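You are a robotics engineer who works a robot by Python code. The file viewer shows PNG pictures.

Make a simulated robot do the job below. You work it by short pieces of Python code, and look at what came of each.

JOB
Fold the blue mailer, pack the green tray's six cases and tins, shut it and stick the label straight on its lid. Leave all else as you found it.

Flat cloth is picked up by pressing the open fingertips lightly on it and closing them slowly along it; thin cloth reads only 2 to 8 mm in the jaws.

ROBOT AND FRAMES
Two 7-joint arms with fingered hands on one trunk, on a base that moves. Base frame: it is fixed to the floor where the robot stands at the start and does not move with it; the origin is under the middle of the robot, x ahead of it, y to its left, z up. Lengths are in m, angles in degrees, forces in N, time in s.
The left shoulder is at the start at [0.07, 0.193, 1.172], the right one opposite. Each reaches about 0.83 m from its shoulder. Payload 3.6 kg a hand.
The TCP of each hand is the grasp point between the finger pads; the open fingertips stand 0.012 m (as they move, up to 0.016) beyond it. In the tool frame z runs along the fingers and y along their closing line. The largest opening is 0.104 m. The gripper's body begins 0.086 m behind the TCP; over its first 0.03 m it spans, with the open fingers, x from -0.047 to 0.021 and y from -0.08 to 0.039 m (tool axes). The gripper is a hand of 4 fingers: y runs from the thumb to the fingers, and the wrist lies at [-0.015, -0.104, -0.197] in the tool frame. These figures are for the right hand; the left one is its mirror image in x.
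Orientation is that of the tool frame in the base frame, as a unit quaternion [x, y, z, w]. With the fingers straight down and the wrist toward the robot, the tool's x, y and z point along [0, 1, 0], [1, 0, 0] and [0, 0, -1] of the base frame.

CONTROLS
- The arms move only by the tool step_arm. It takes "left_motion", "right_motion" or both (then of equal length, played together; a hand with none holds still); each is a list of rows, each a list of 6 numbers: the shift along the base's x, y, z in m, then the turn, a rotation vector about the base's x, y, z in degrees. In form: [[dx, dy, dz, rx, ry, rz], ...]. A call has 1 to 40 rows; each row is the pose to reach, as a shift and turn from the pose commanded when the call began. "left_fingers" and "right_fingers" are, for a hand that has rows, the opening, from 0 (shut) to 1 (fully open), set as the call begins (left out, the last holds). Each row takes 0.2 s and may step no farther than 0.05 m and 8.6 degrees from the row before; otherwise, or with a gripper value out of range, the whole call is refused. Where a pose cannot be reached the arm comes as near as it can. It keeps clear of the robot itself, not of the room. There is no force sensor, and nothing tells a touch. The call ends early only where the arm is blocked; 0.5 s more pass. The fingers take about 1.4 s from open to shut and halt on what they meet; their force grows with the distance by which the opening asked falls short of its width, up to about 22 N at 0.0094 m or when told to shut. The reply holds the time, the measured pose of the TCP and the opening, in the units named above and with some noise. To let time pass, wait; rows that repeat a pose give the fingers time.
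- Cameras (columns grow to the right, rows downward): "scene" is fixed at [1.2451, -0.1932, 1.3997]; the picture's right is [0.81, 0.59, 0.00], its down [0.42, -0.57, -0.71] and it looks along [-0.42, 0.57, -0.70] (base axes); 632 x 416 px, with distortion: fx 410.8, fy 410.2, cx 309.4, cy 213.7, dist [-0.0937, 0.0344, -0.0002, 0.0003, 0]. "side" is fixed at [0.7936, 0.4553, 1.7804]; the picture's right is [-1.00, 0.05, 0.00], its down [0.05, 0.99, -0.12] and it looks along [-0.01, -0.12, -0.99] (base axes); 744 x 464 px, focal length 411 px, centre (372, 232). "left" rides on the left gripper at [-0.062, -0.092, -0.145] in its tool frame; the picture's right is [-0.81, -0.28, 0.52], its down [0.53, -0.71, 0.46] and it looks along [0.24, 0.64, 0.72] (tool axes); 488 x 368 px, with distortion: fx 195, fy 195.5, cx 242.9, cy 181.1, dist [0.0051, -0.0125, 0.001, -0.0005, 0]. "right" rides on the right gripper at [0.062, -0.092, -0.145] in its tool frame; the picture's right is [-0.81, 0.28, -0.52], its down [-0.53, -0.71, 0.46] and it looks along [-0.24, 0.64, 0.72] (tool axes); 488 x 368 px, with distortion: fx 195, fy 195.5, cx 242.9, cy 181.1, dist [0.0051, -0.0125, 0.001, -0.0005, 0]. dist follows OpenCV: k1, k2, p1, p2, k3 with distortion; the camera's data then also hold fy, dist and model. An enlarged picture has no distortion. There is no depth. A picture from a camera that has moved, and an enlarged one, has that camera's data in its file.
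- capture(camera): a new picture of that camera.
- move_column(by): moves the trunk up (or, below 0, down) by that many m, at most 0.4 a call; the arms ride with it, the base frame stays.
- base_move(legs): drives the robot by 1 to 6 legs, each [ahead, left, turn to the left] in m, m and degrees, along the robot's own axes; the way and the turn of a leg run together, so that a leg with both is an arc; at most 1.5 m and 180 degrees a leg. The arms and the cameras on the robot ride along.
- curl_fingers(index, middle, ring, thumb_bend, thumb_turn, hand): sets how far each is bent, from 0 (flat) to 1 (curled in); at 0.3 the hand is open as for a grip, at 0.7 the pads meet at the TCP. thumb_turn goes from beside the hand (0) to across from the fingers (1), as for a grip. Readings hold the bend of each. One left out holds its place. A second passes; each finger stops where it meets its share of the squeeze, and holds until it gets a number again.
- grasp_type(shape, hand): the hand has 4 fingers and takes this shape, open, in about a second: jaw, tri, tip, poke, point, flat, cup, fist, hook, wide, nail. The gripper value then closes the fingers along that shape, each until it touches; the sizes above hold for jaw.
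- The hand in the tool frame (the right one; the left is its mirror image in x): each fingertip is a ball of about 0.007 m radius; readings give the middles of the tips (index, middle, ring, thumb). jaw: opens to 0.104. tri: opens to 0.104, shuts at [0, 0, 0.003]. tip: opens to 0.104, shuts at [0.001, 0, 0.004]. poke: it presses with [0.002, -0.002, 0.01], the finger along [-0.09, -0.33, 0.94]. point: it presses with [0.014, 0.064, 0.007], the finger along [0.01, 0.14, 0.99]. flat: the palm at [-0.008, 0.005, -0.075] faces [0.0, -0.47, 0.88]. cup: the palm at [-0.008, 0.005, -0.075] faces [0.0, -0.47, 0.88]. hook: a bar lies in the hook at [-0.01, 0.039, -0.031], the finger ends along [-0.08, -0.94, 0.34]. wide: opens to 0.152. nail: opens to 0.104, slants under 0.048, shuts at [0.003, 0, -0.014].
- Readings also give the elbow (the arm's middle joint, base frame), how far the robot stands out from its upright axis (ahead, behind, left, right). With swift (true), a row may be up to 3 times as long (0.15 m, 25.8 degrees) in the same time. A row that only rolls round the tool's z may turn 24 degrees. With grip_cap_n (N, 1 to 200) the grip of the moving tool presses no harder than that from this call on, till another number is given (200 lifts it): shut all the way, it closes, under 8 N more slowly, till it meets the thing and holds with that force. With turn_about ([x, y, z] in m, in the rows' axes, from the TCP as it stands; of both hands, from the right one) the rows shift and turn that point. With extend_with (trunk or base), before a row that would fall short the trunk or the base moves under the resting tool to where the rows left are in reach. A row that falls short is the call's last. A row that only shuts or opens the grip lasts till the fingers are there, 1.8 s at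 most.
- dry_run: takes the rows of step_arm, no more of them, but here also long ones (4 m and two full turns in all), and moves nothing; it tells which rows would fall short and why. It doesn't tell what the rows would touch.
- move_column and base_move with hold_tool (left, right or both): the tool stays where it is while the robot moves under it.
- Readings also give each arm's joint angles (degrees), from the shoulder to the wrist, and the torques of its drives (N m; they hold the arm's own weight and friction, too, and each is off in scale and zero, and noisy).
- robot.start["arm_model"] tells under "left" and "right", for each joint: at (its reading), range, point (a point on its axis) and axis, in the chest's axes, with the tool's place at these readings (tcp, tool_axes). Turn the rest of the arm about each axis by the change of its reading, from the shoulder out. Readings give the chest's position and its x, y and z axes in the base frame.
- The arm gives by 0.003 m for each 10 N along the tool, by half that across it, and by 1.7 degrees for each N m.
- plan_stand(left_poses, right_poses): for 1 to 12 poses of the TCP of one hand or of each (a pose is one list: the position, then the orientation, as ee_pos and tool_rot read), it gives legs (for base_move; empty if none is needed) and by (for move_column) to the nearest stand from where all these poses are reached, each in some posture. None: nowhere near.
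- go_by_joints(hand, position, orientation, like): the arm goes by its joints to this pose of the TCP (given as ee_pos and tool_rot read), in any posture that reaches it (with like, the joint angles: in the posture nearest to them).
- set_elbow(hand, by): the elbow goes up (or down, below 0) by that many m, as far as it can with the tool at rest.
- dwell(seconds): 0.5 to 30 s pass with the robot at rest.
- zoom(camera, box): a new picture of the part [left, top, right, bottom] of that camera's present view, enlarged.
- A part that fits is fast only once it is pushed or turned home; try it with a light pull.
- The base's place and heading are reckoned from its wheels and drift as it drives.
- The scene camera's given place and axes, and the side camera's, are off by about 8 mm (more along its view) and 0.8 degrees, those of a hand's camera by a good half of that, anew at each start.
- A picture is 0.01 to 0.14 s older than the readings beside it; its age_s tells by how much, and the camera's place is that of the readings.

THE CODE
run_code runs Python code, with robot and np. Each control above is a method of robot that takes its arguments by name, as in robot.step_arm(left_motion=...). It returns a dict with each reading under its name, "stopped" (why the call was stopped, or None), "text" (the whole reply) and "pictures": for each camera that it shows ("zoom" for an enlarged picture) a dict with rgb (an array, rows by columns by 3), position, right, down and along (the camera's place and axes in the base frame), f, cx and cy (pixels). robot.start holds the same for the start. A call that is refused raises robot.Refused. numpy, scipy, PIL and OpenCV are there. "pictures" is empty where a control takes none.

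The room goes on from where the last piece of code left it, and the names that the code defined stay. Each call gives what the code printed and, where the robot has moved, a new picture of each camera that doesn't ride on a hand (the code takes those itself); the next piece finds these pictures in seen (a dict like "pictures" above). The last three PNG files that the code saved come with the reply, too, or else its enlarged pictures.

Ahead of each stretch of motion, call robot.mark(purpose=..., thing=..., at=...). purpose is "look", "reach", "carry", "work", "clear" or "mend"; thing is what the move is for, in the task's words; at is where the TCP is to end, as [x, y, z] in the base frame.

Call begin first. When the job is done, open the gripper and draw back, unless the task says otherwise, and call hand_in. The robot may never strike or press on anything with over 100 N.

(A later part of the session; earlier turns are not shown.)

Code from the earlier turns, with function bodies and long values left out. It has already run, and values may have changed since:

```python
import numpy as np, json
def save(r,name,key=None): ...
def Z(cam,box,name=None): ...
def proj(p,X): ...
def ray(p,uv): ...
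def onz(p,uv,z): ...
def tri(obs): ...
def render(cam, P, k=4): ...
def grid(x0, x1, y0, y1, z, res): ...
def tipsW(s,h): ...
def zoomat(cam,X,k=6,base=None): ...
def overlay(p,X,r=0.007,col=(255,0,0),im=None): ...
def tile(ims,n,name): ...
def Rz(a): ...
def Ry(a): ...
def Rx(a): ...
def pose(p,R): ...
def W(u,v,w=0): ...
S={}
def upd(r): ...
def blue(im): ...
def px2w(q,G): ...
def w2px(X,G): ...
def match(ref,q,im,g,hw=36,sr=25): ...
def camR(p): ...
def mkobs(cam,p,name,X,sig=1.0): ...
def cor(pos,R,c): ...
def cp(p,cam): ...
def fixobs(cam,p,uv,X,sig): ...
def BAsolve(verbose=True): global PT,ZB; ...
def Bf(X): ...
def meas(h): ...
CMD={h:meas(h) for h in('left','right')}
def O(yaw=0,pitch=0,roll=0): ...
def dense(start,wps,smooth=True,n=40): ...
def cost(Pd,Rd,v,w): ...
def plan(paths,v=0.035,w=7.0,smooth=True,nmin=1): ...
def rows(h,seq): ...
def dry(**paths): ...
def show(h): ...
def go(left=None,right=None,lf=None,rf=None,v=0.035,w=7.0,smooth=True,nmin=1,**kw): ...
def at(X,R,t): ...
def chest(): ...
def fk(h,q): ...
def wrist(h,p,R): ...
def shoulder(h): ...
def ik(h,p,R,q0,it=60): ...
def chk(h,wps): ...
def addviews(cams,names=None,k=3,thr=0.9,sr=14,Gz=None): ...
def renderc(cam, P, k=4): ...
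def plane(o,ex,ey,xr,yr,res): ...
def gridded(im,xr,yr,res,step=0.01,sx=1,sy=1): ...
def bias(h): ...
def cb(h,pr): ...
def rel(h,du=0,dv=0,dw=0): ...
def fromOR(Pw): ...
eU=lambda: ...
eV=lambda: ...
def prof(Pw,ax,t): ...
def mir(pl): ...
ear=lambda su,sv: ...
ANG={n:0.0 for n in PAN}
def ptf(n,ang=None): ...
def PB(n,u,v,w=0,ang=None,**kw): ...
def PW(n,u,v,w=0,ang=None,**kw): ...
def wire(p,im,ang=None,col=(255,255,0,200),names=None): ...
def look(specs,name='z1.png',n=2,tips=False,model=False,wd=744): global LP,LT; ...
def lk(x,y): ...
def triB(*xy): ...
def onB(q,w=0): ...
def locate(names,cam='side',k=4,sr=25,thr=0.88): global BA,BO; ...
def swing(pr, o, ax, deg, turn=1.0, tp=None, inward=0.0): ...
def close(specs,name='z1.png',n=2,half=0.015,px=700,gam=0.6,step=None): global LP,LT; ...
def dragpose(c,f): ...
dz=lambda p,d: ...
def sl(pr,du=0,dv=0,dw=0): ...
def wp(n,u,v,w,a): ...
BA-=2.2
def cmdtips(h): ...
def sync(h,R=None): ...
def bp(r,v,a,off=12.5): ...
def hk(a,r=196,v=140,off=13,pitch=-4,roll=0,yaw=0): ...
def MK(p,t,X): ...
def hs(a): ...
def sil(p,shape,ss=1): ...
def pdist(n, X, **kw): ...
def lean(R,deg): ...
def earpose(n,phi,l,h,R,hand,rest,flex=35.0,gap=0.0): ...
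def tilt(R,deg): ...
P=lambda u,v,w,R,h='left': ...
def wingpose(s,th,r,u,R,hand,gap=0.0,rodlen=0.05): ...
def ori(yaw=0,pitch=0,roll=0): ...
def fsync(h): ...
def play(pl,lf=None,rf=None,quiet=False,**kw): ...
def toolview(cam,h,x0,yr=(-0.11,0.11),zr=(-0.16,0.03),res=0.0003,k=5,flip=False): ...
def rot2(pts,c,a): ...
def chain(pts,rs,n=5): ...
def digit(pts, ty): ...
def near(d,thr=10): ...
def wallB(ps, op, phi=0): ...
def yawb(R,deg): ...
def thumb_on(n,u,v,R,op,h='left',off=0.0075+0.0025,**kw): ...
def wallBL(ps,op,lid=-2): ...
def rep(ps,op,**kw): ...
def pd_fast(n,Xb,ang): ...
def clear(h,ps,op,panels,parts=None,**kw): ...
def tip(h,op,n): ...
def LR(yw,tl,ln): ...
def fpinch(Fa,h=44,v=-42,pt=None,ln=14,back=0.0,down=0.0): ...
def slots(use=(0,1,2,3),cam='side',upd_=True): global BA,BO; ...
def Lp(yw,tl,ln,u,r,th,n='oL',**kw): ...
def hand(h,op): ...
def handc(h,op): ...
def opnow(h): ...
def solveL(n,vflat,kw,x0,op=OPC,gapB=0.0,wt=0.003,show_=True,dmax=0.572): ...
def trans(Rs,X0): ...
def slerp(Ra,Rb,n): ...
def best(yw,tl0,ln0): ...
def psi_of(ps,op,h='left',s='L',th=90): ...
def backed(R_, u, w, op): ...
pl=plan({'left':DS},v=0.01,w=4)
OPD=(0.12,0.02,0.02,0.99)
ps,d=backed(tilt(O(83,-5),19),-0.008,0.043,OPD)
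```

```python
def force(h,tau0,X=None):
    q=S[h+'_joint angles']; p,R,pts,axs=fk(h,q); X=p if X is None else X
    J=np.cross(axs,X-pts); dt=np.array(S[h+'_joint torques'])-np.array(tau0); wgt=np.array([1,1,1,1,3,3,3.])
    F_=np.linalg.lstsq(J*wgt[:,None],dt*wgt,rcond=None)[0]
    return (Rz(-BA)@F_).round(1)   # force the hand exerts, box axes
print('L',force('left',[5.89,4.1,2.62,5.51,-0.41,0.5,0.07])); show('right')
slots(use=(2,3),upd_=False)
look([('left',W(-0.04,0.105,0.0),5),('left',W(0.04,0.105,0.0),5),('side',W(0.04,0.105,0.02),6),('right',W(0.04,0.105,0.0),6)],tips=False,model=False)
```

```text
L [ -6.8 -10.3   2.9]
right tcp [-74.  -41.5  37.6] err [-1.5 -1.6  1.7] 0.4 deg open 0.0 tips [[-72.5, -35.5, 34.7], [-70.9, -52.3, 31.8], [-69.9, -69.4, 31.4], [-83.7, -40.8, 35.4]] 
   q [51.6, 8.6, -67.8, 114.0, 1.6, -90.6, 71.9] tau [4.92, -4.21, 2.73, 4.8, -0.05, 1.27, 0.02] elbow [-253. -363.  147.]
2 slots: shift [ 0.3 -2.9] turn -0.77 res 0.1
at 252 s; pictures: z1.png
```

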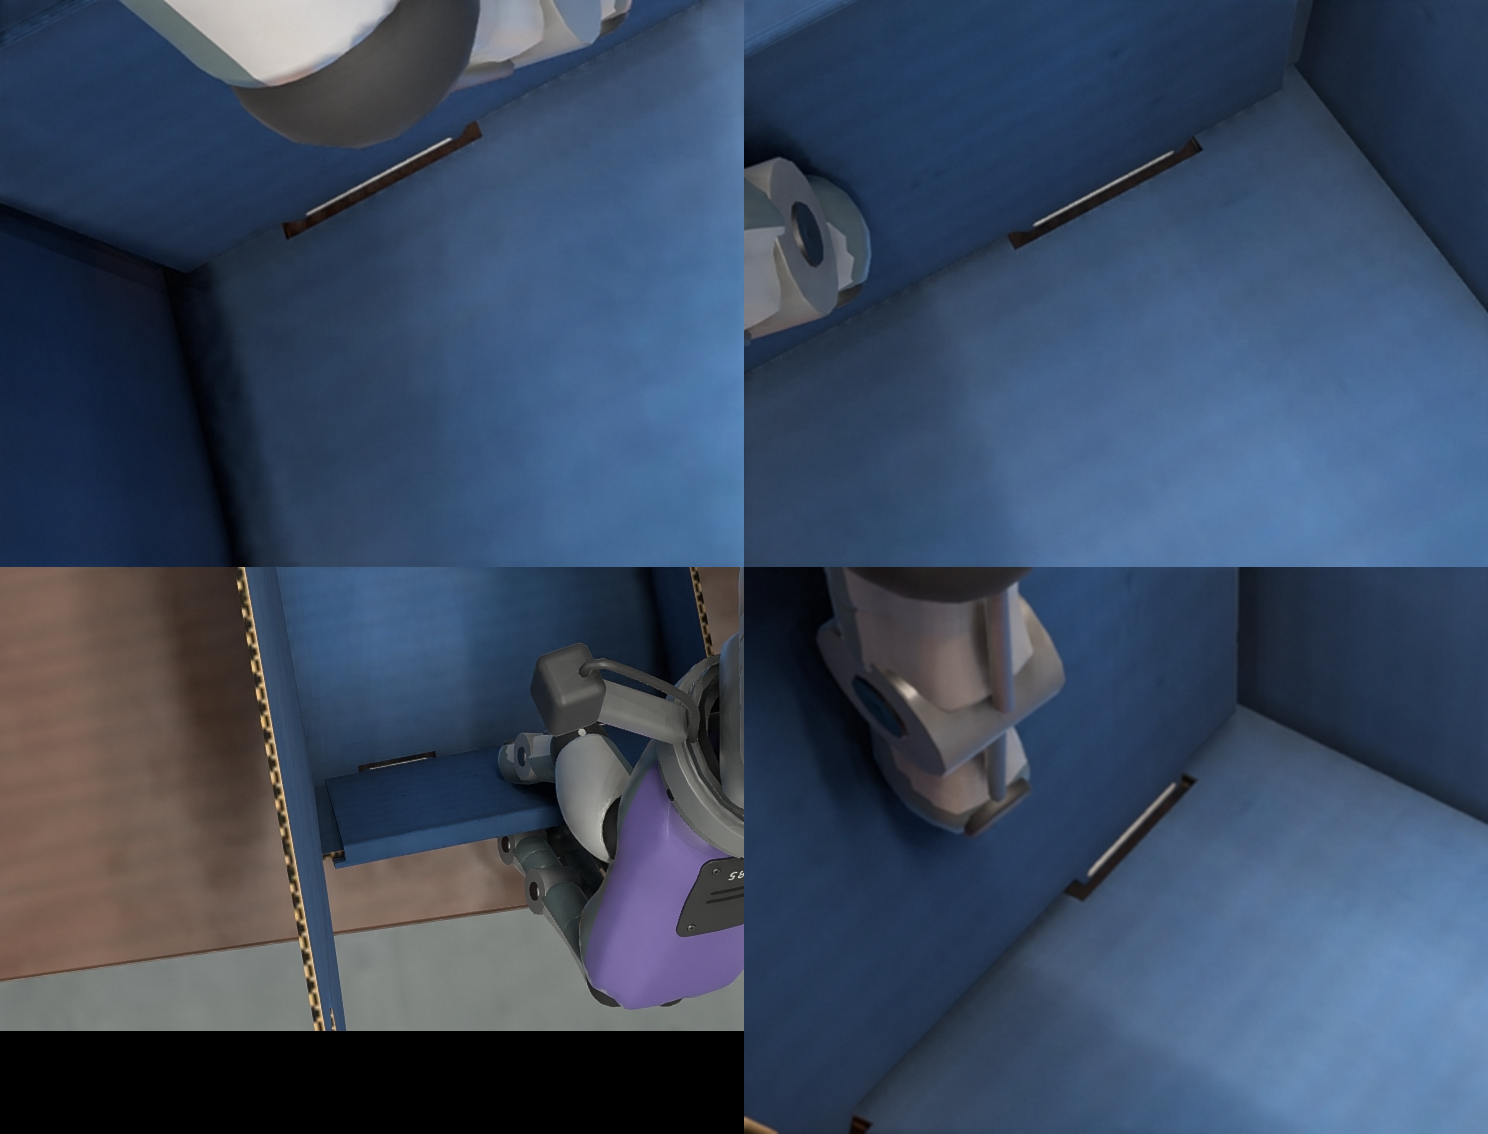

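```python
go(left=[rel('left',0.001,0.003,-0.006)],v=0.004)
print(opnow('left'),S['left_bend'],force('left',[5.89,4.1,2.62,5.51,-0.41,0.5,0.07]))
look([('left',W(-0.04,0.105,0.0),5),('left',W(0.04,0.105,0.0),5),('left',W(0.06,0.11,0.08),4),('right',W(-0.06,0.11,0.08),4)],tips=False,model=False)
```

```text
left tcp [  2.5 123.7  47.9] err [1.6 3.3 3.1] 1.2 deg open 0.0018 tips [[10.1, 122.6, 48.1], [-7.8, 122.7, 41.2], [-23.1, 124.2, 39.8], [-0.7, 103.5, 46.7]] 
   q [28.7, 32.1, -21.1, 124.5, -9.9, -109.8, 115.3] tau [2.72, 1.16, -0.61, 5.43, 1.9, 0.31, -0.22] elbow [-313.  205.  162.]
(-0.14, -0.18, -0.18, 0.25) [0.71, 0.72, 0.73, 0.58, 1.0] [-4.4 -7.1 -5.2]
at 253 s; pictures: scene, side, z1.png
```

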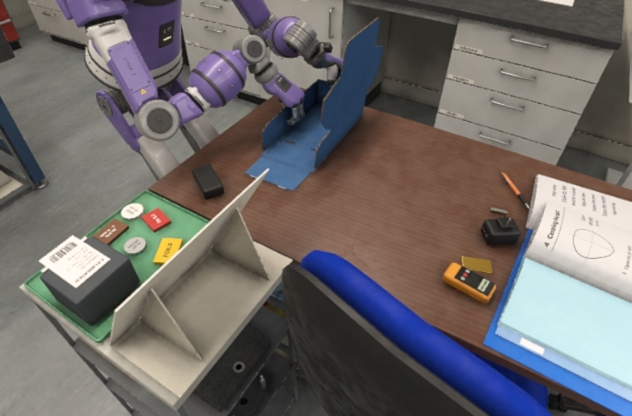

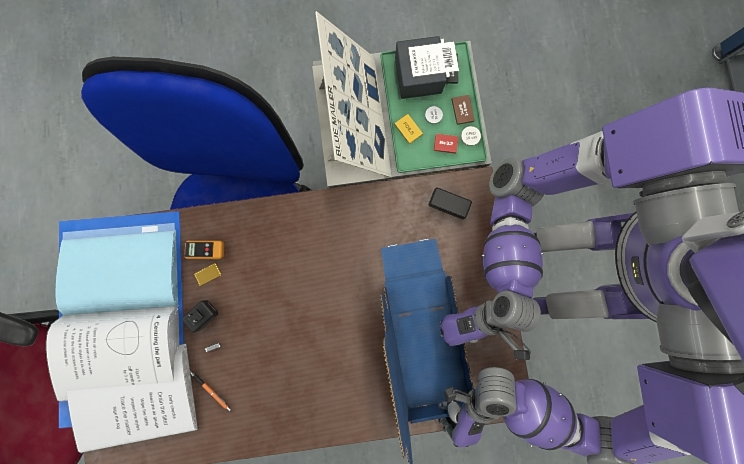

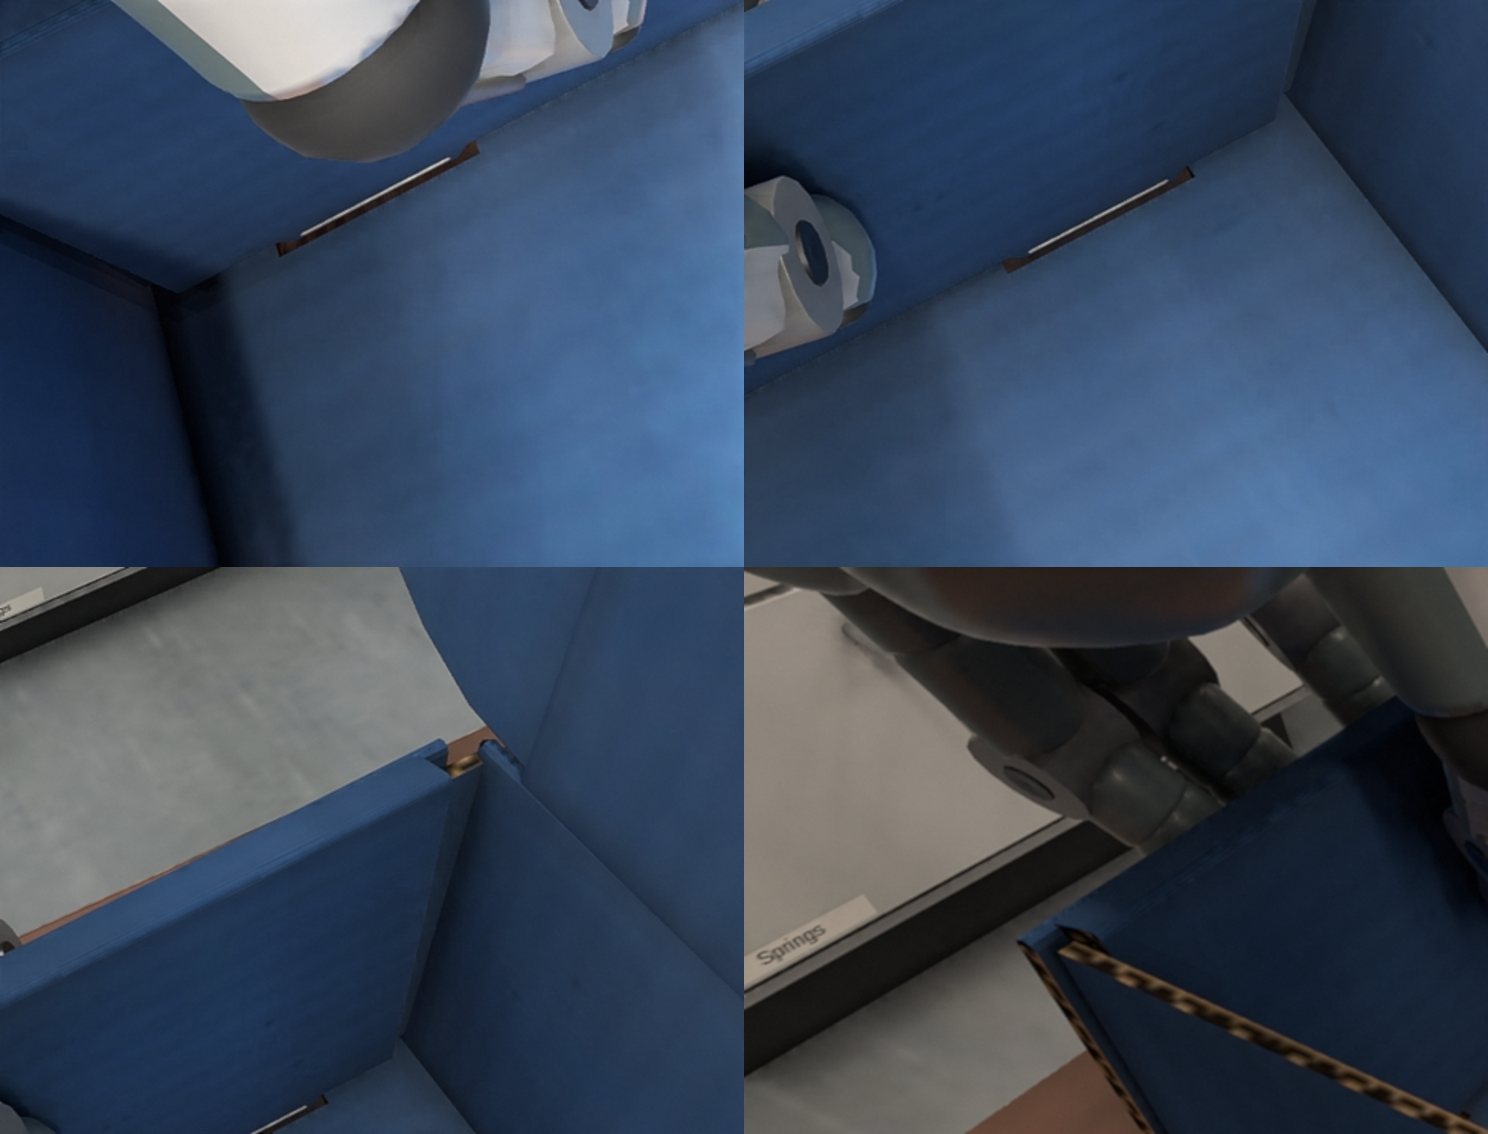

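```python
ANG.update(sL=90,iL=90,oL=90,eBL=90,eFL=90,B=86,F=87)
RE=lean(O(0,0),60)
preR=(W(-0.005,-0.225,0.07),RE)
p,Rn=CMD['right']
pthR=[(p-Rn[:,2]*0.03,Rn),(W(-0.07,-0.075,0.108),tilt(lean(O(0,0),24),-6)),(W(-0.035,-0.16,0.105),lean(O(0,0),45)),preR]
chk('right',pthR+[(W(-0.005,-0.16,0.04),RE),(W(0,-0.08,0.04),RE)])
pl=plan({'right':pthR},v=0.03); t=robot.dry_run(right_motion=rows('right',pl['right']))['text']; print(t[:60])
for i,ps in enumerate(pl['right']): print(i,(Bf(ps[0])*1000).round(),near(clear('right',ps,0.5,['F','eFR','B','eBR','dR','lid']),12))
```

```text
right [-69. -47.  65.] d 0.364 q [ 53.   9. -66. 117.   4. -94.  71.] e 0.0000 elbow [-243. -363.  154.] wrist [-152. -111.  262.]
right [-70. -75. 108.] d 0.315 q [ 51.  15. -58. 128.  11. -92.  72.] e 0.0000 elbow [-258. -402.  154.] wrist [-155. -169.  292.]
right [ -35. -160.  105.] d 0.317 q [ 38.  39. -42. 128.  29. -49.  68.] e 0.0000 elbow [-334. -519.  184.] wrist [-139. -310.  234.]
right [  -5. -225.   70.] d 0.397 q [ 49.  55. -59. 109.  73.  -9.  44.] e 0.0001 elbow [-318. -580.  251.] wrist [-109. -403.  156.]
right [  -5. -160.   40.] d 0.412 q [ 41.  40. -51. 105.  53. -17.  52.] e 0.0000 elbow [-325. -521.  188.] wrist [-109. -338.  126.]
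right [ -0. -80.  40.] d 0.422 q [ 38.  24. -46. 102.  37. -26.  56.] e 0.0000 elbow [-325. -444.  144.] wrist [-104. -258.  126.]
every row is in reach
right fingertips at the last pose, as 
0 [-69. -47.  64.] {}
1 [-69. -58.  91.] {}
2 [-70. -77. 108.] {}
3 [ -63. -101.  108.] {}
4 [ -51. -128.  107.] {}
5 [ -38. -154.  105.] {}
6 [ -26. -180.  100.] {}
7 [ -15. -203.   87.] {}
8 [  -5. -225.   70.] {}
at 253 s; pictures: scene, side
```

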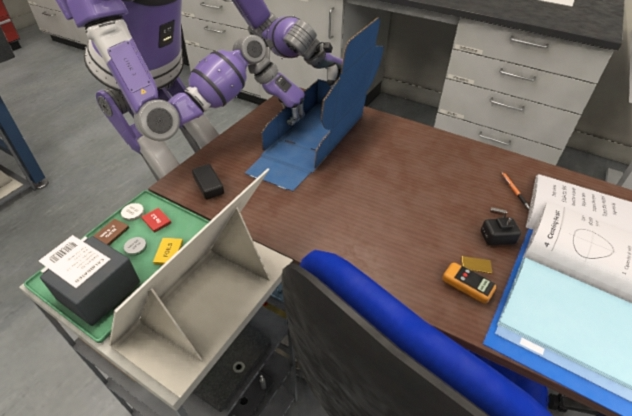

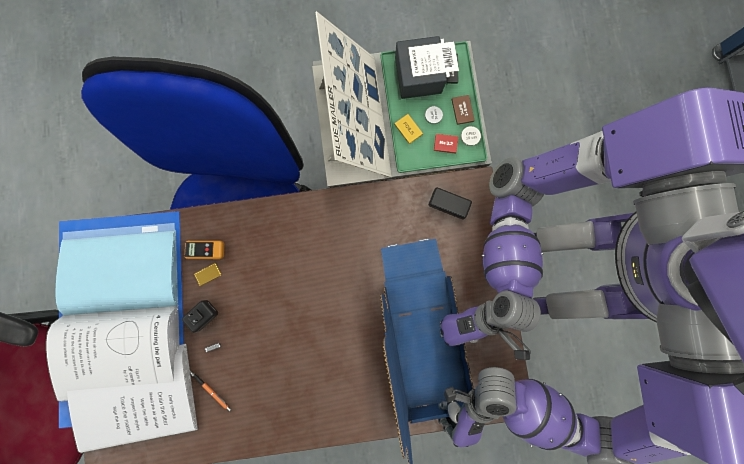

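```python
MK('reach',"blue mailer: the two right ears",preR)
play({'right':[CMD['right']]},rf=0.35,quiet=True)
play({'right':pl['right'][:3]},quiet=True)
play({'right':pl['right'][3:]},rf=1.0)
r=upd(robot.curl_fingers(index=0.03,middle=0.03,ring=0.03,thumb_bend=0.0,hand='right'))
r=upd(robot.dwell(seconds=0.6)); print(S['right_bend'],S['right_fingertips']); show('left')
slots(use=(2,3))
look([('scene',W(0.0,-0.12,0.07),3.5),('side',W(0.0,-0.12,0.05),3.5),('left',W(0,0.0,0.05),1),('right',W(0.0,0.0,0.05),1)],tips=True,model=True)
```

```text
right tcp [  -4.4 -222.    68.7] err [ 0.6  3.  -1.3] 0.2 deg open 0.0948 tips [[54.9, -216.5, 72.4], [55.2, -225.3, 57.9], [56.1, -235.7, 44.4], [-63.1, -221.0, 67.9]] 
   q [47.5, 53.7, -55.9, 108.8, 72.8, -11.1, 42.6] tau [6.85, 5.47, 6.87, 5.97, -0.18, 0.81, -0.02] elbow [-322. -574.  243.]
[0.21, 0.06, 0.03, 0.04, 1.0] [[0.009, 0.0698, -0.0023], [-0.0111, 0.0979, -0.0118], [-0.0317, 0.094, -0.0203], [-0.0019, -0.0778, -0.0085]]
left tcp [  0.3 120.7  47.4] err [-0.6  0.3  2.6] 1.1 deg open 0.0018 tips [[7.9, 118.6, 47.0], [-10.1, 117.4, 41.9], [-26.5, 120.4, 39.3], [-2.6, 99.1, 47.0]] 
   q [28.4, 32.0, -21.2, 124.7, -9.8, -109.7, 115.4] tau [3.76, 3.48, 1.55, 4.12, 0.34, -0.07, -0.13] elbow [-314.  205.  159.]
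2 slots: shift [-1.9 -7.4] turn -0.75 res 0.1
at 259 s; pictures: scene, side, z1.png
```

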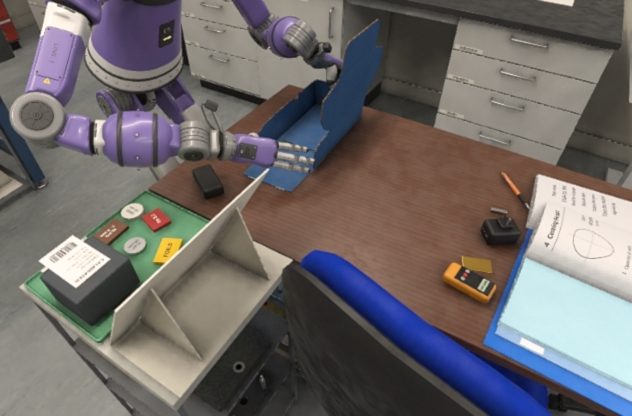

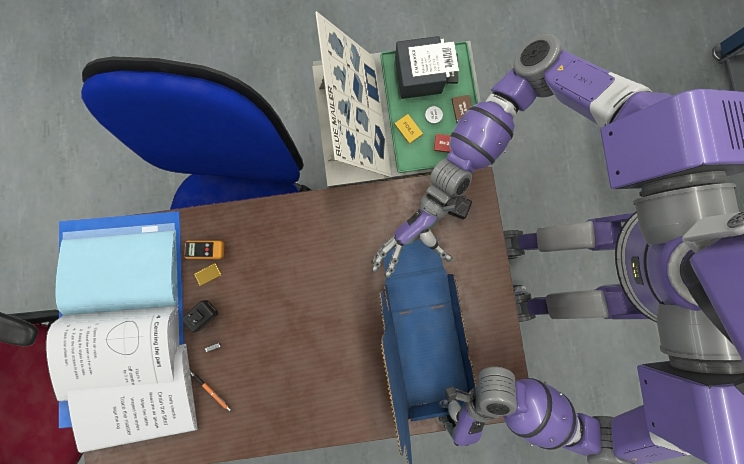

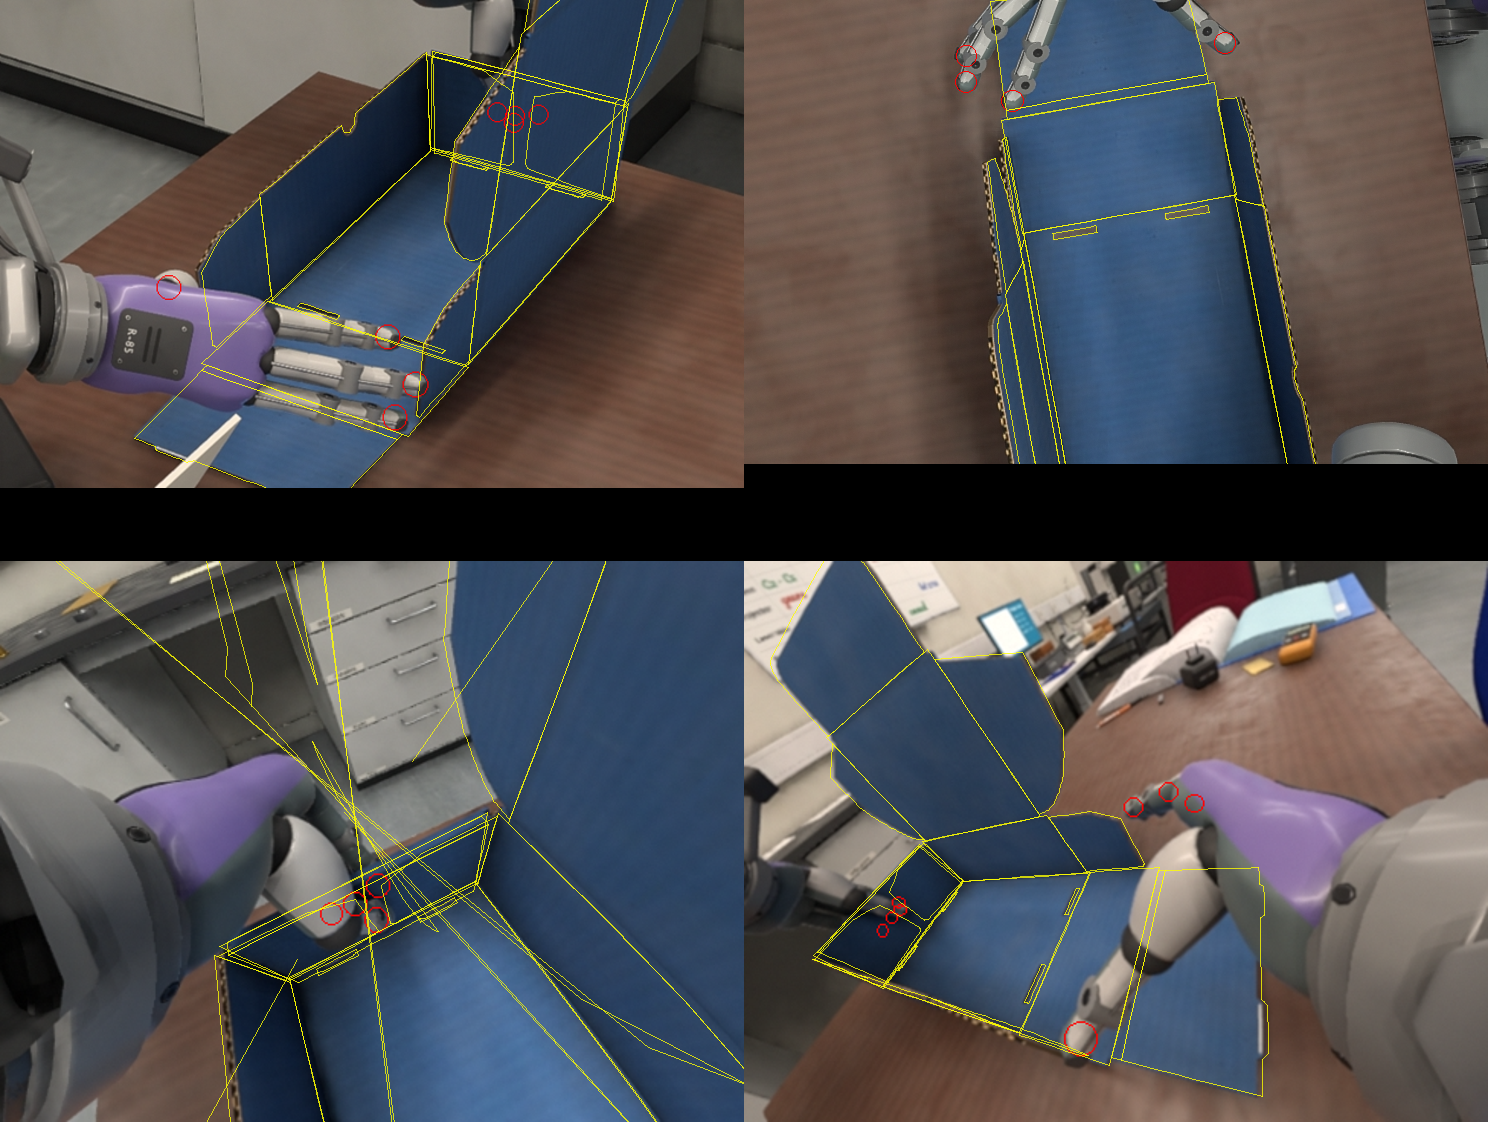

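```python
r=upd(robot.curl_fingers(index=0.02,thumb_bend=0.0,hand='right')); print(S['right_bend'],S['right_fingertips'])
r=upd(robot.dwell(seconds=0.5)); print(S['right_bend'],S['right_fingertips'])
print(r['text'][-300:])
```

```text
[0.15, 0.03, 0.03, 0.04, 1.0] [[0.0091, 0.0784, -0.007], [-0.0107, 0.1024, -0.0159], [-0.0317, 0.094, -0.0203], [-0.0019, -0.0778, -0.0085]]
[0.13, 0.03, 0.03, 0.04, 1.0] [[0.0104, 0.0796, -0.0095], [-0.0107, 0.1024, -0.0159], [-0.0317, 0.094, -0.0203], [-0.0019, -0.0778, -0.0085]]
right_elbow: [0.4375, 0.0448, 0.9865]
trunk travel left (down, up): [-0.405, 0.131]
robot x, y, heading: [0.2563, 0.4646, 3.5]
stands out: [0.556, 0.26, 0.421, 0.506]
chest position: [0.3093, 0.4698, 1.1824]
chest axes: [[0.8827, 0.0524, -0.4671], [-0.0592, 0.9982, 0.0001], [0.4662, 0.0275, 0.8842]]
at 261 s; pictures: scene, side
```

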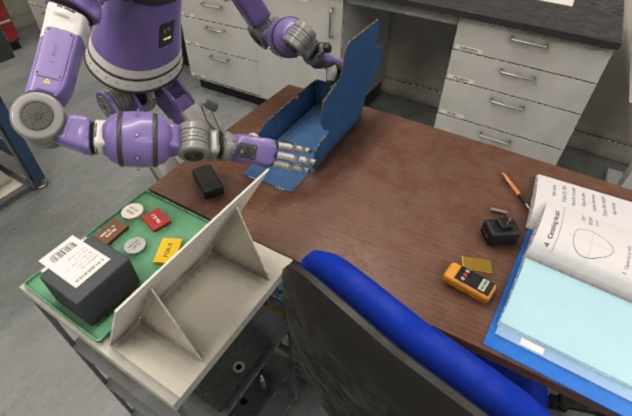

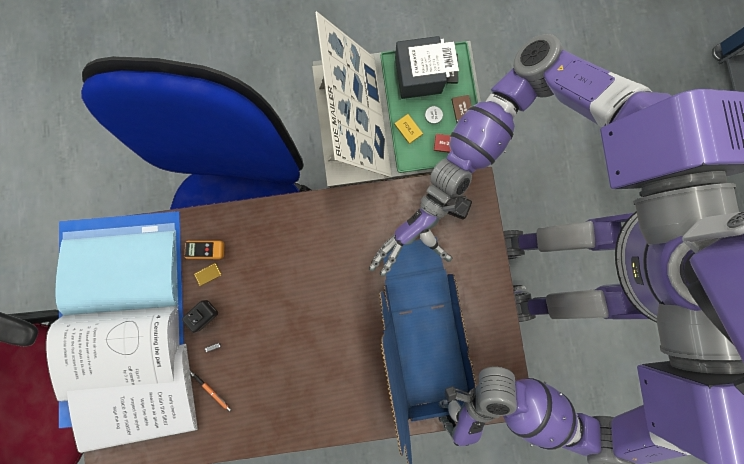

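```python
r=upd(robot.dwell(seconds=0.5)); fR=np.array(S['right_fingertips']); print(fR)
RE=Rz(-2)@tilt(lean(O(0,0),66),8)
def tipsB(ps,f): return (Bf(ps[0]+f@ps[1].T)*1000).round(1)
for tcp in ((-0.0115,-0.163,0.068),):
    ps=(W(*tcp),RE); print(tipsB(ps,fR))
    for op in (1.45,1.3,1.0,0.7,0.5):
        f=np.array([tip('right',op,n) for n in ('index','middle','ring','thumb')]); print(op,tipsB(ps,f).tolist())
def earang(ps,op,n,parts,h='right'):
    for phi in np.arange(175,-10,-1.):
        d=clear(h,ps,op,[n],parts,**{n:phi}); k=min(d,key=d.get)
        if d[k]<0: return phi+1,k[0]
    return None
for tcp,op in (((-0.003,-0.163,0.064),1.0),((0,-0.160,0.056),0.5),((0,-0.145,0.05),0.35),((0,-0.125,0.046),0.35),((0,-0.10,0.046),0.4),((0,-0.085,0.046),0.5),((0,-0.078,0.046),0.62)):
    ps=(W(*tcp),RE); print(tcp,op,earang(ps,op,'eBR',['index','middle','ring']),earang(ps,op,'eFR',['thumb']),near(clear('right',ps,op,['desk','dR','B','F']),12))
chk('right',[(W(-0.0115,-0.163,0.068),RE),(W(0,-0.085,0.046),RE)])
```

```text
[[ 0.0096  0.0862 -0.0132]
 [-0.0107  0.1024 -0.0159]
 [-0.0317  0.094  -0.0203]
 [-0.0019 -0.0778 -0.0085]]
[[  71.6 -174.1   94. ]
 [  89.6 -185.4   79. ]
 [  83.3 -197.8   60.6]
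 [ -89.  -168.8   58.9]]
1.45 [[68.4, -173.9, 89.5], [70.3, -180.9, 74.2], [71.8, -191.3, 60.8], [-94.6, -170.7, 61.1]]
1.3 [[61.1, -168.5, 86.2], [63.0, -175.5, 70.8], [64.6, -185.9, 57.5], [-86.4, -166.6, 60.3]]
1.0 [[46.4, -160.9, 80.9], [48.3, -167.9, 65.5], [49.8, -178.3, 52.2], [-70.4, -160.8, 59.7]]
0.7 [[31.3, -156.6, 77.1], [33.2, -163.6, 61.7], [34.7, -174.0, 48.4], [-54.6, -157.8, 60.3]]
0.5 [[21.1, -155.3, 75.2], [23.0, -162.3, 59.8], [24.5, -172.7, 46.5], [-44.2, -157.1, 61.2]]
(-0.003, -0.163, 0.064) 1.0 (np.float64(39.0), 'index') (np.float64(32.0), 'thumb') {}
(0, -0.16, 0.056) 0.5 (np.float64(60.0), 'index') (np.float64(59.0), 'thumb') {}
(0, -0.145, 0.05) 0.35 (np.float64(77.0), 'index') (np.float64(75.0), 'thumb') {}
(0, -0.125, 0.046) 0.35 (np.float64(97.0), 'index') (np.float64(95.0), 'thumb') {}
(0, -0.1, 0.046) 0.4 (np.float64(122.0), 'index') (np.float64(122.0), 'thumb') {}
(0, -0.085, 0.046) 0.5 (np.float64(137.0), 'index') (np.float64(137.0), 'thumb') {}
(0, -0.078, 0.046) 0.62 (np.float64(145.0), 'index') (np.float64(147.0), 'thumb') {}
right [ -12. -163.   68.] d 0.400 q [ 36.  43. -50. 108.  57.  -4.  45.] e 0.0001 elbow [-339. -531.  195.] wrist [-130. -345.  119.]
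right [ -0. -85.  46.] d 0.429 q [ 33.  26. -45. 101.  48. -11.  41.] e 0.0001 elbow [-340. -449.  144.] wrist [-119. -267.   97.]
at 261 s; pictures: scene, side
```

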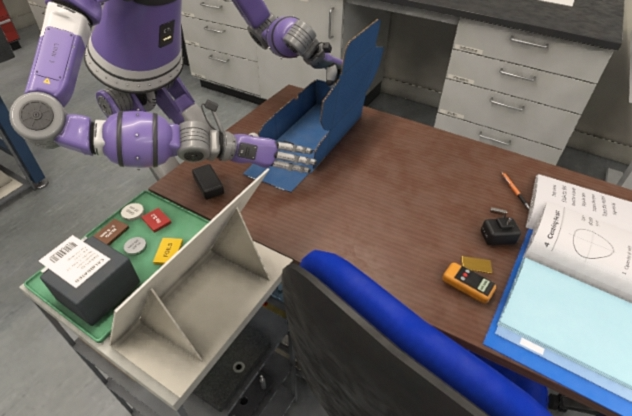

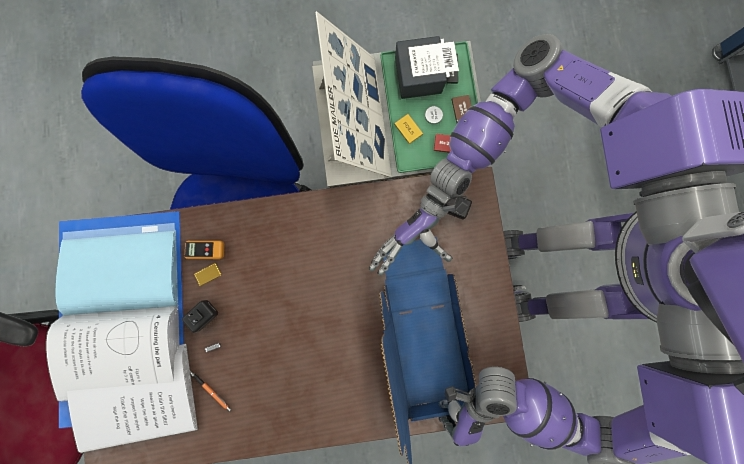

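```python
for i in range(2):
    r=upd(robot.dwell(seconds=1.2)); print(S['right_bend'],S['right_fingertips'])
fR=np.array(S['right_fingertips'])
```

```text
[0.02, 0.03, 0.03, 0.04, 1.0] [[0.0112, 0.0926, -0.0195], [-0.0107, 0.1024, -0.0159], [-0.0317, 0.094, -0.0203], [-0.0019, -0.0778, -0.0085]]
[0.0, 0.03, 0.03, 0.04, 1.0] [[0.011, 0.0954, -0.0226], [-0.0107, 0.1024, -0.0159], [-0.0317, 0.094, -0.0203], [-0.0019, -0.0778, -0.0085]]
at 264 s; pictures: scene, side
```

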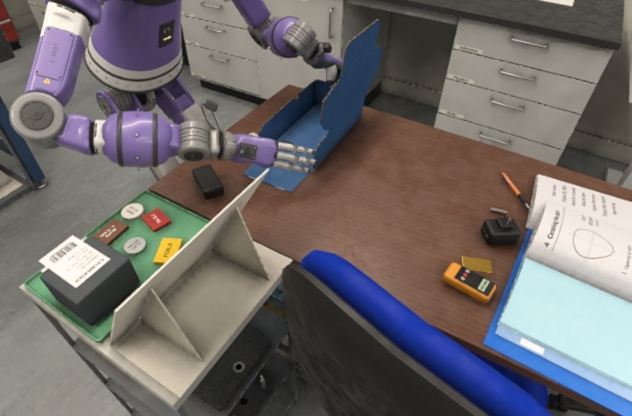

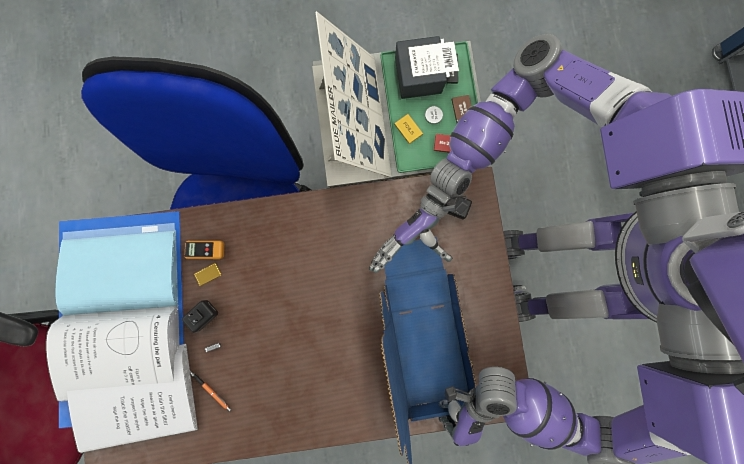

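```python
RE=Rz(3.5)@lean(O(0,0),66)
ps=(W(-0.009,-0.166,0.046),RE); print(tipsB(ps,fR))
MK('reach',"blue mailer: the two right ears",ps)
go(right=[(W(-0.009,-0.195,0.05),RE),ps],v=0.015)
look([('side',W(0.0,-0.15,0.05),5),('right',W(0.0,-0.15,0.04),1)],tips=True,model=True)
```

```text
[[  87.2 -176.3   65.2]
 [  94.4 -178.6   42.7]
 [  86.7 -191.6   25.3]
 [ -86.1 -179.3   47.7]]
right tcp [ -10.9 -166.3   45.5] err [-1.9 -0.3 -0.5] 0.0 deg open 0.1637 tips [[89.4, -180.8, 67.3], [92.5, -179.0, 42.2], [84.8, -192.0, 24.8], [-87.2, -179.7, 44.0]] 
   q [48.2, 46.5, -61.8, 102.3, 109.4, -6.4, 4.5] tau [7.27, 3.83, 5.73, 6.08, -0.32, 0.18, -0.08] elbow [-300. -545.  216.]
at 265 s; pictures: scene, side, z1.png
```

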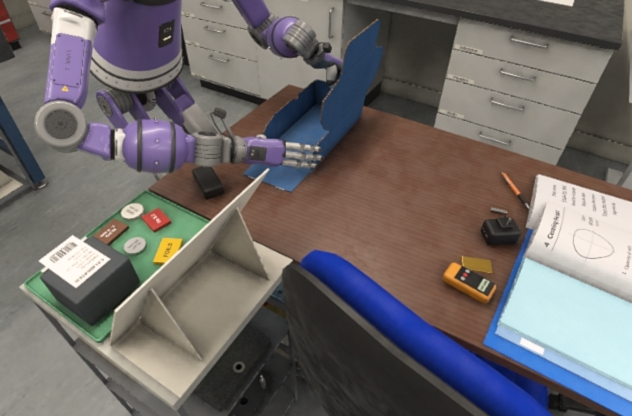

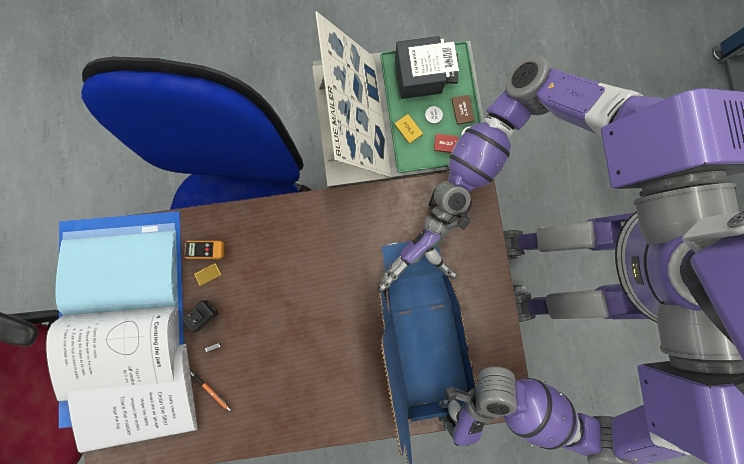

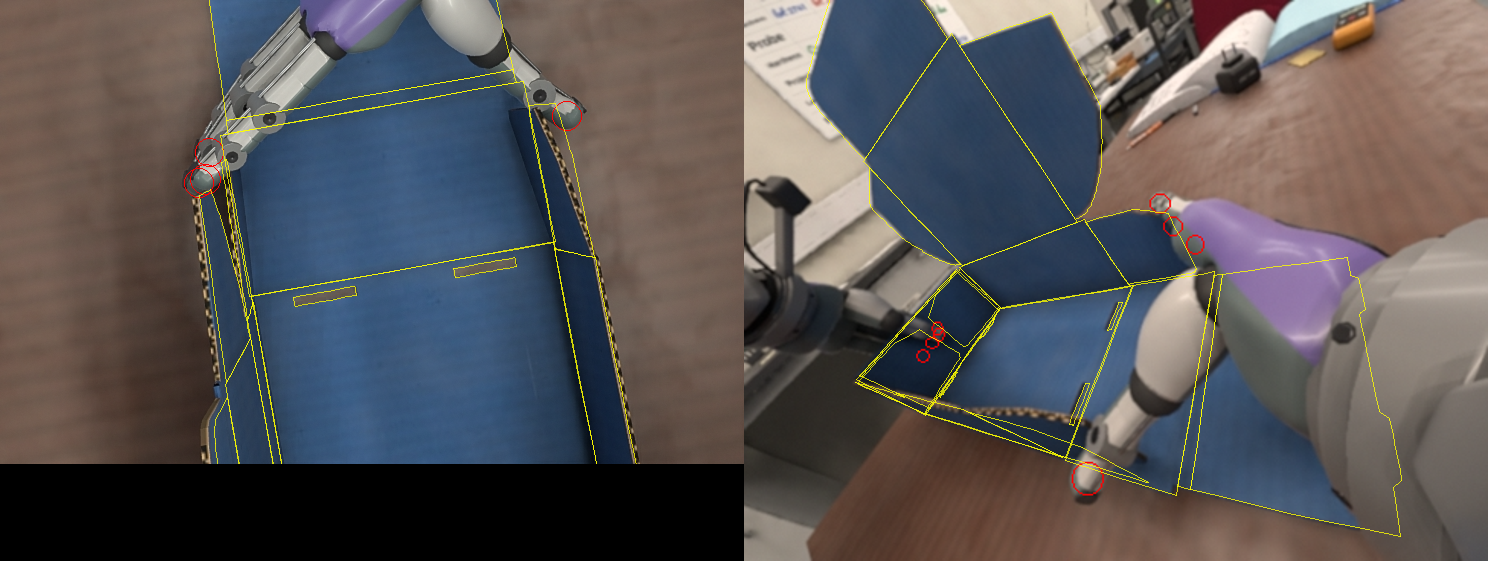

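```python
RE=Rz(1)@lean(O(0,0),64)
MK('work',"blue mailer: fold both right ears in",W(0,-0.09,0.046))
pl=plan({'right':[(W(-0.001,-0.163,0.046),RE)]},nmin=5); pl['right']+= [pl['right'][-1]]*3
play(pl,rf=0.5)
ANG.update(eBR=58,eFR=58,F=90,B=90)
look([('side',W(0.0,-0.15,0.05),5),('right',W(0.0,-0.15,0.04),1)],tips=True,model=True)
```

```text
right tcp [  -2.5 -162.    44.8] err [-1.5  1.  -1.2] 0.2 deg open 0.0891 tips [[48.4, -154.3, 48.5], [48.2, -162.6, 32.4], [48.5, -173.0, 18.5], [-49.8, -160.2, 41.3]] 
   q [66.0, 49.2, -85.2, 103.6, 114.2, 7.8, 9.2] tau [8.88, 3.04, 6.41, 5.06, -0.35, 0.28, -0.12] elbow [-253. -555.  253.]
at 267 s; pictures: scene, side, z1.png
```

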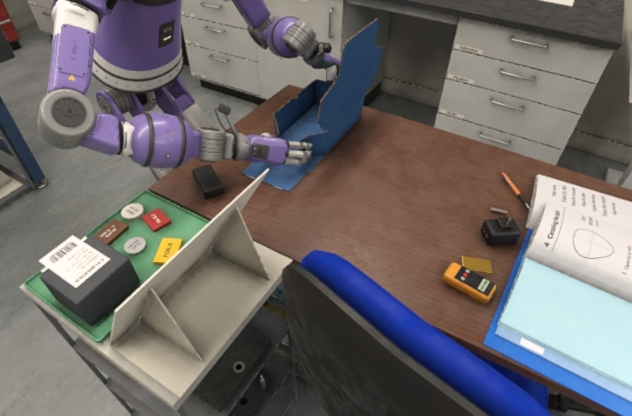

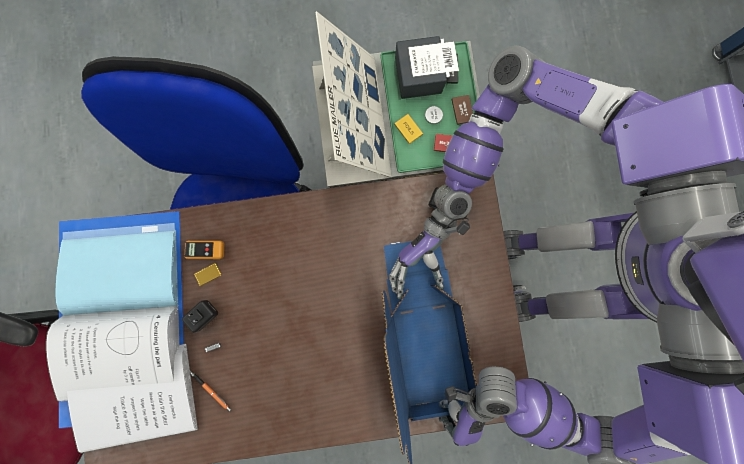

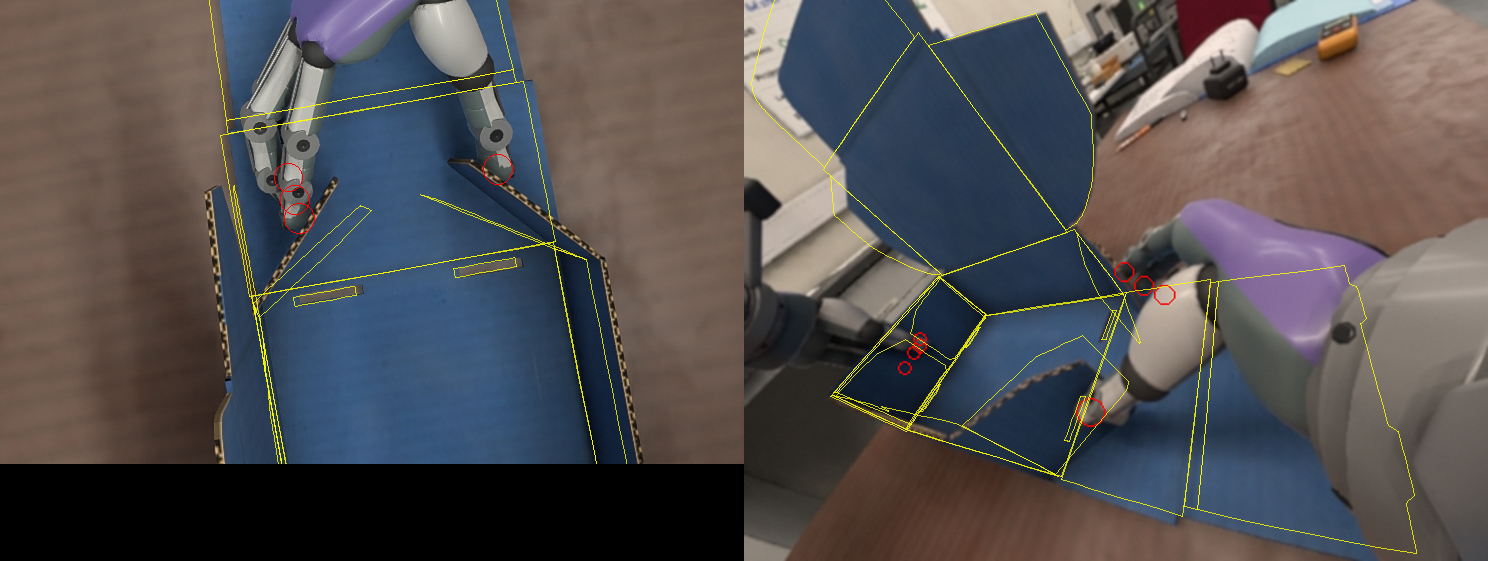

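```python
r=upd(robot.dwell(seconds=0.5)); print(S['right_shape'],S['right_opening'],S['right_bend'],S['right_fingertips'],opnow('right')); slots(use=(2,3))
ANG.update(eBR=44,eFR=44,F=87,B=87)
look([('side',W(0.0,-0.15,0.05),5),('right',W(0.0,-0.15,0.04),1)],tips=True,model=True)
```

```text
jaw 0.0859 [0.36, 0.38, 0.37, 0.37, 1.0] [[0.0059, 0.0505, 0.0041], [-0.0096, 0.0489, 0.0039], [-0.0287, 0.0509, 0.0007], [-0.0018, -0.0453, 0.0039]] (0.84, 0.81, 0.84, 0.73)
2 slots: shift [-1.7 -0. ] turn -0.71 res 0.0
at 268 s; pictures: scene, side, z1.png
```

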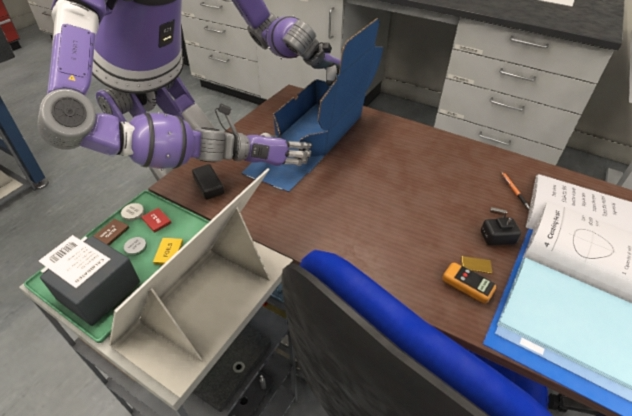

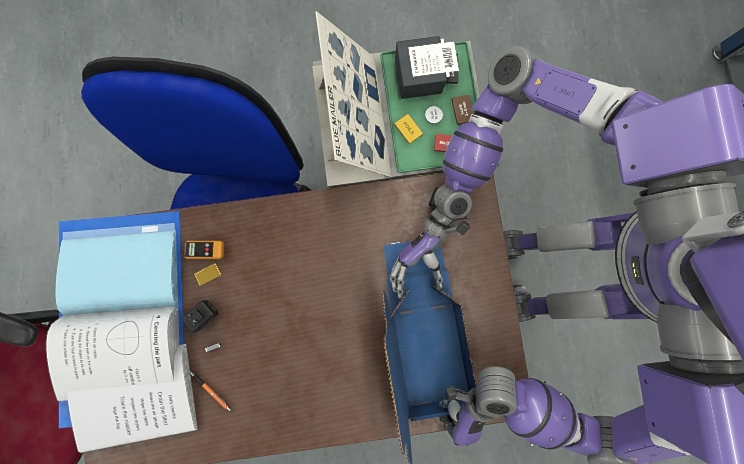

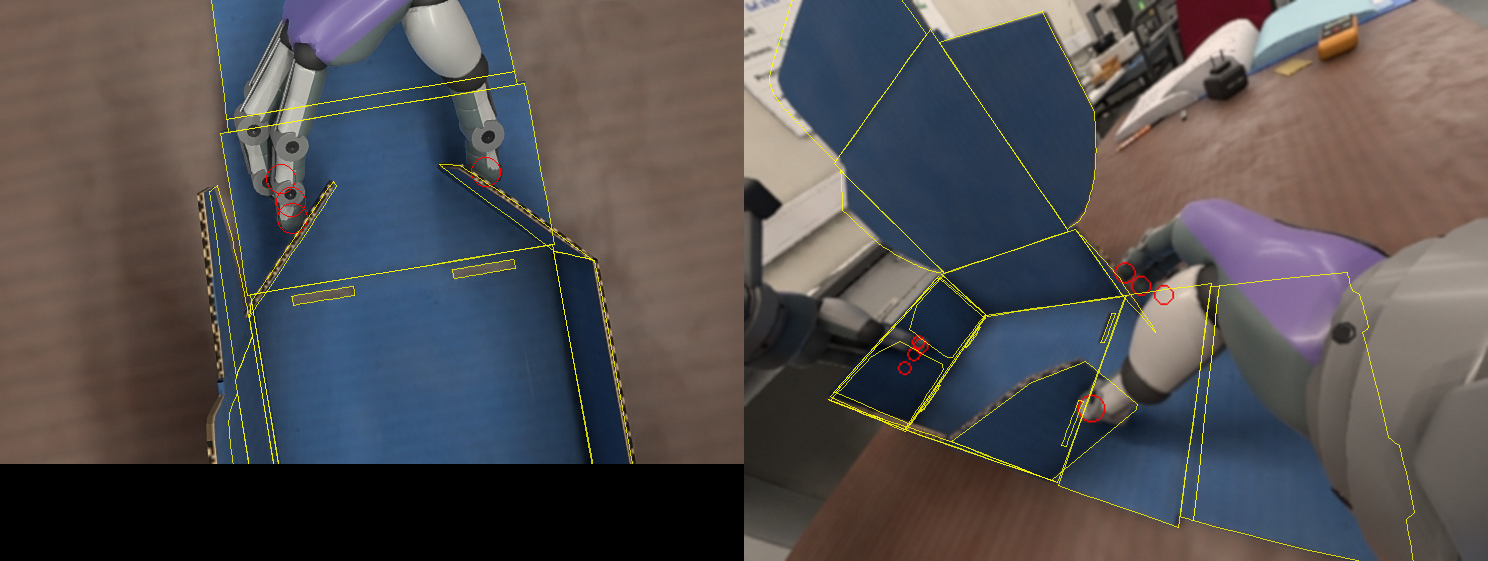

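```python
RE=Rz(2)@lean(O(0,0),64)
pl=plan({'right':[(W(0,-0.155,0.046),RE),(W(0,-0.128,0.046),RE)]},nmin=9); pl['right']=[pl['right'][0]]*3+pl['right']
play(pl,rf=0.4); print(opnow('right')); show('left')
ANG.update(eBR=92,eFR=92)
look([('side',W(0.0,-0.12,0.05),5),('right',W(0.0,-0.15,0.04),1)],tips=True,model=True)
```

```text
right tcp [   0.1 -129.5   45.3] err [ 0.1 -1.5 -0.7] 0.2 deg open 0.0343 tips [[21.3, -123.4, 48.4], [24.6, -130.7, 33.8], [50.2, -139.3, 19.9], [-17.2, -128.4, 45.1]] 
   q [73.6, 44.5, -95.6, 104.0, 125.1, 15.5, 2.2] tau [8.77, 1.16, 7.05, 5.44, -0.58, 0.07, -0.07] elbow [-212. -538.  260.]
(0.28, 0.34, 0.83, 0.19)
left tcp [  0.7 128.1  46.9] err [-0.5  0.3  2.1] 1.1 deg open 0.0031 tips [[4.8, 125.6, 46.7], [-9.7, 126.2, 39.7], [-24.9, 128.2, 38.2], [-2.2, 106.6, 46.7]] 
   q [28.3, 32.0, -21.2, 124.6, -9.8, -109.6, 115.4] tau [3.96, 3.64, 1.8, 4.55, 0.22, 0.16, -0.1] elbow [-315.  204.  161.]
at 271 s; pictures: scene, side, z1.png
```

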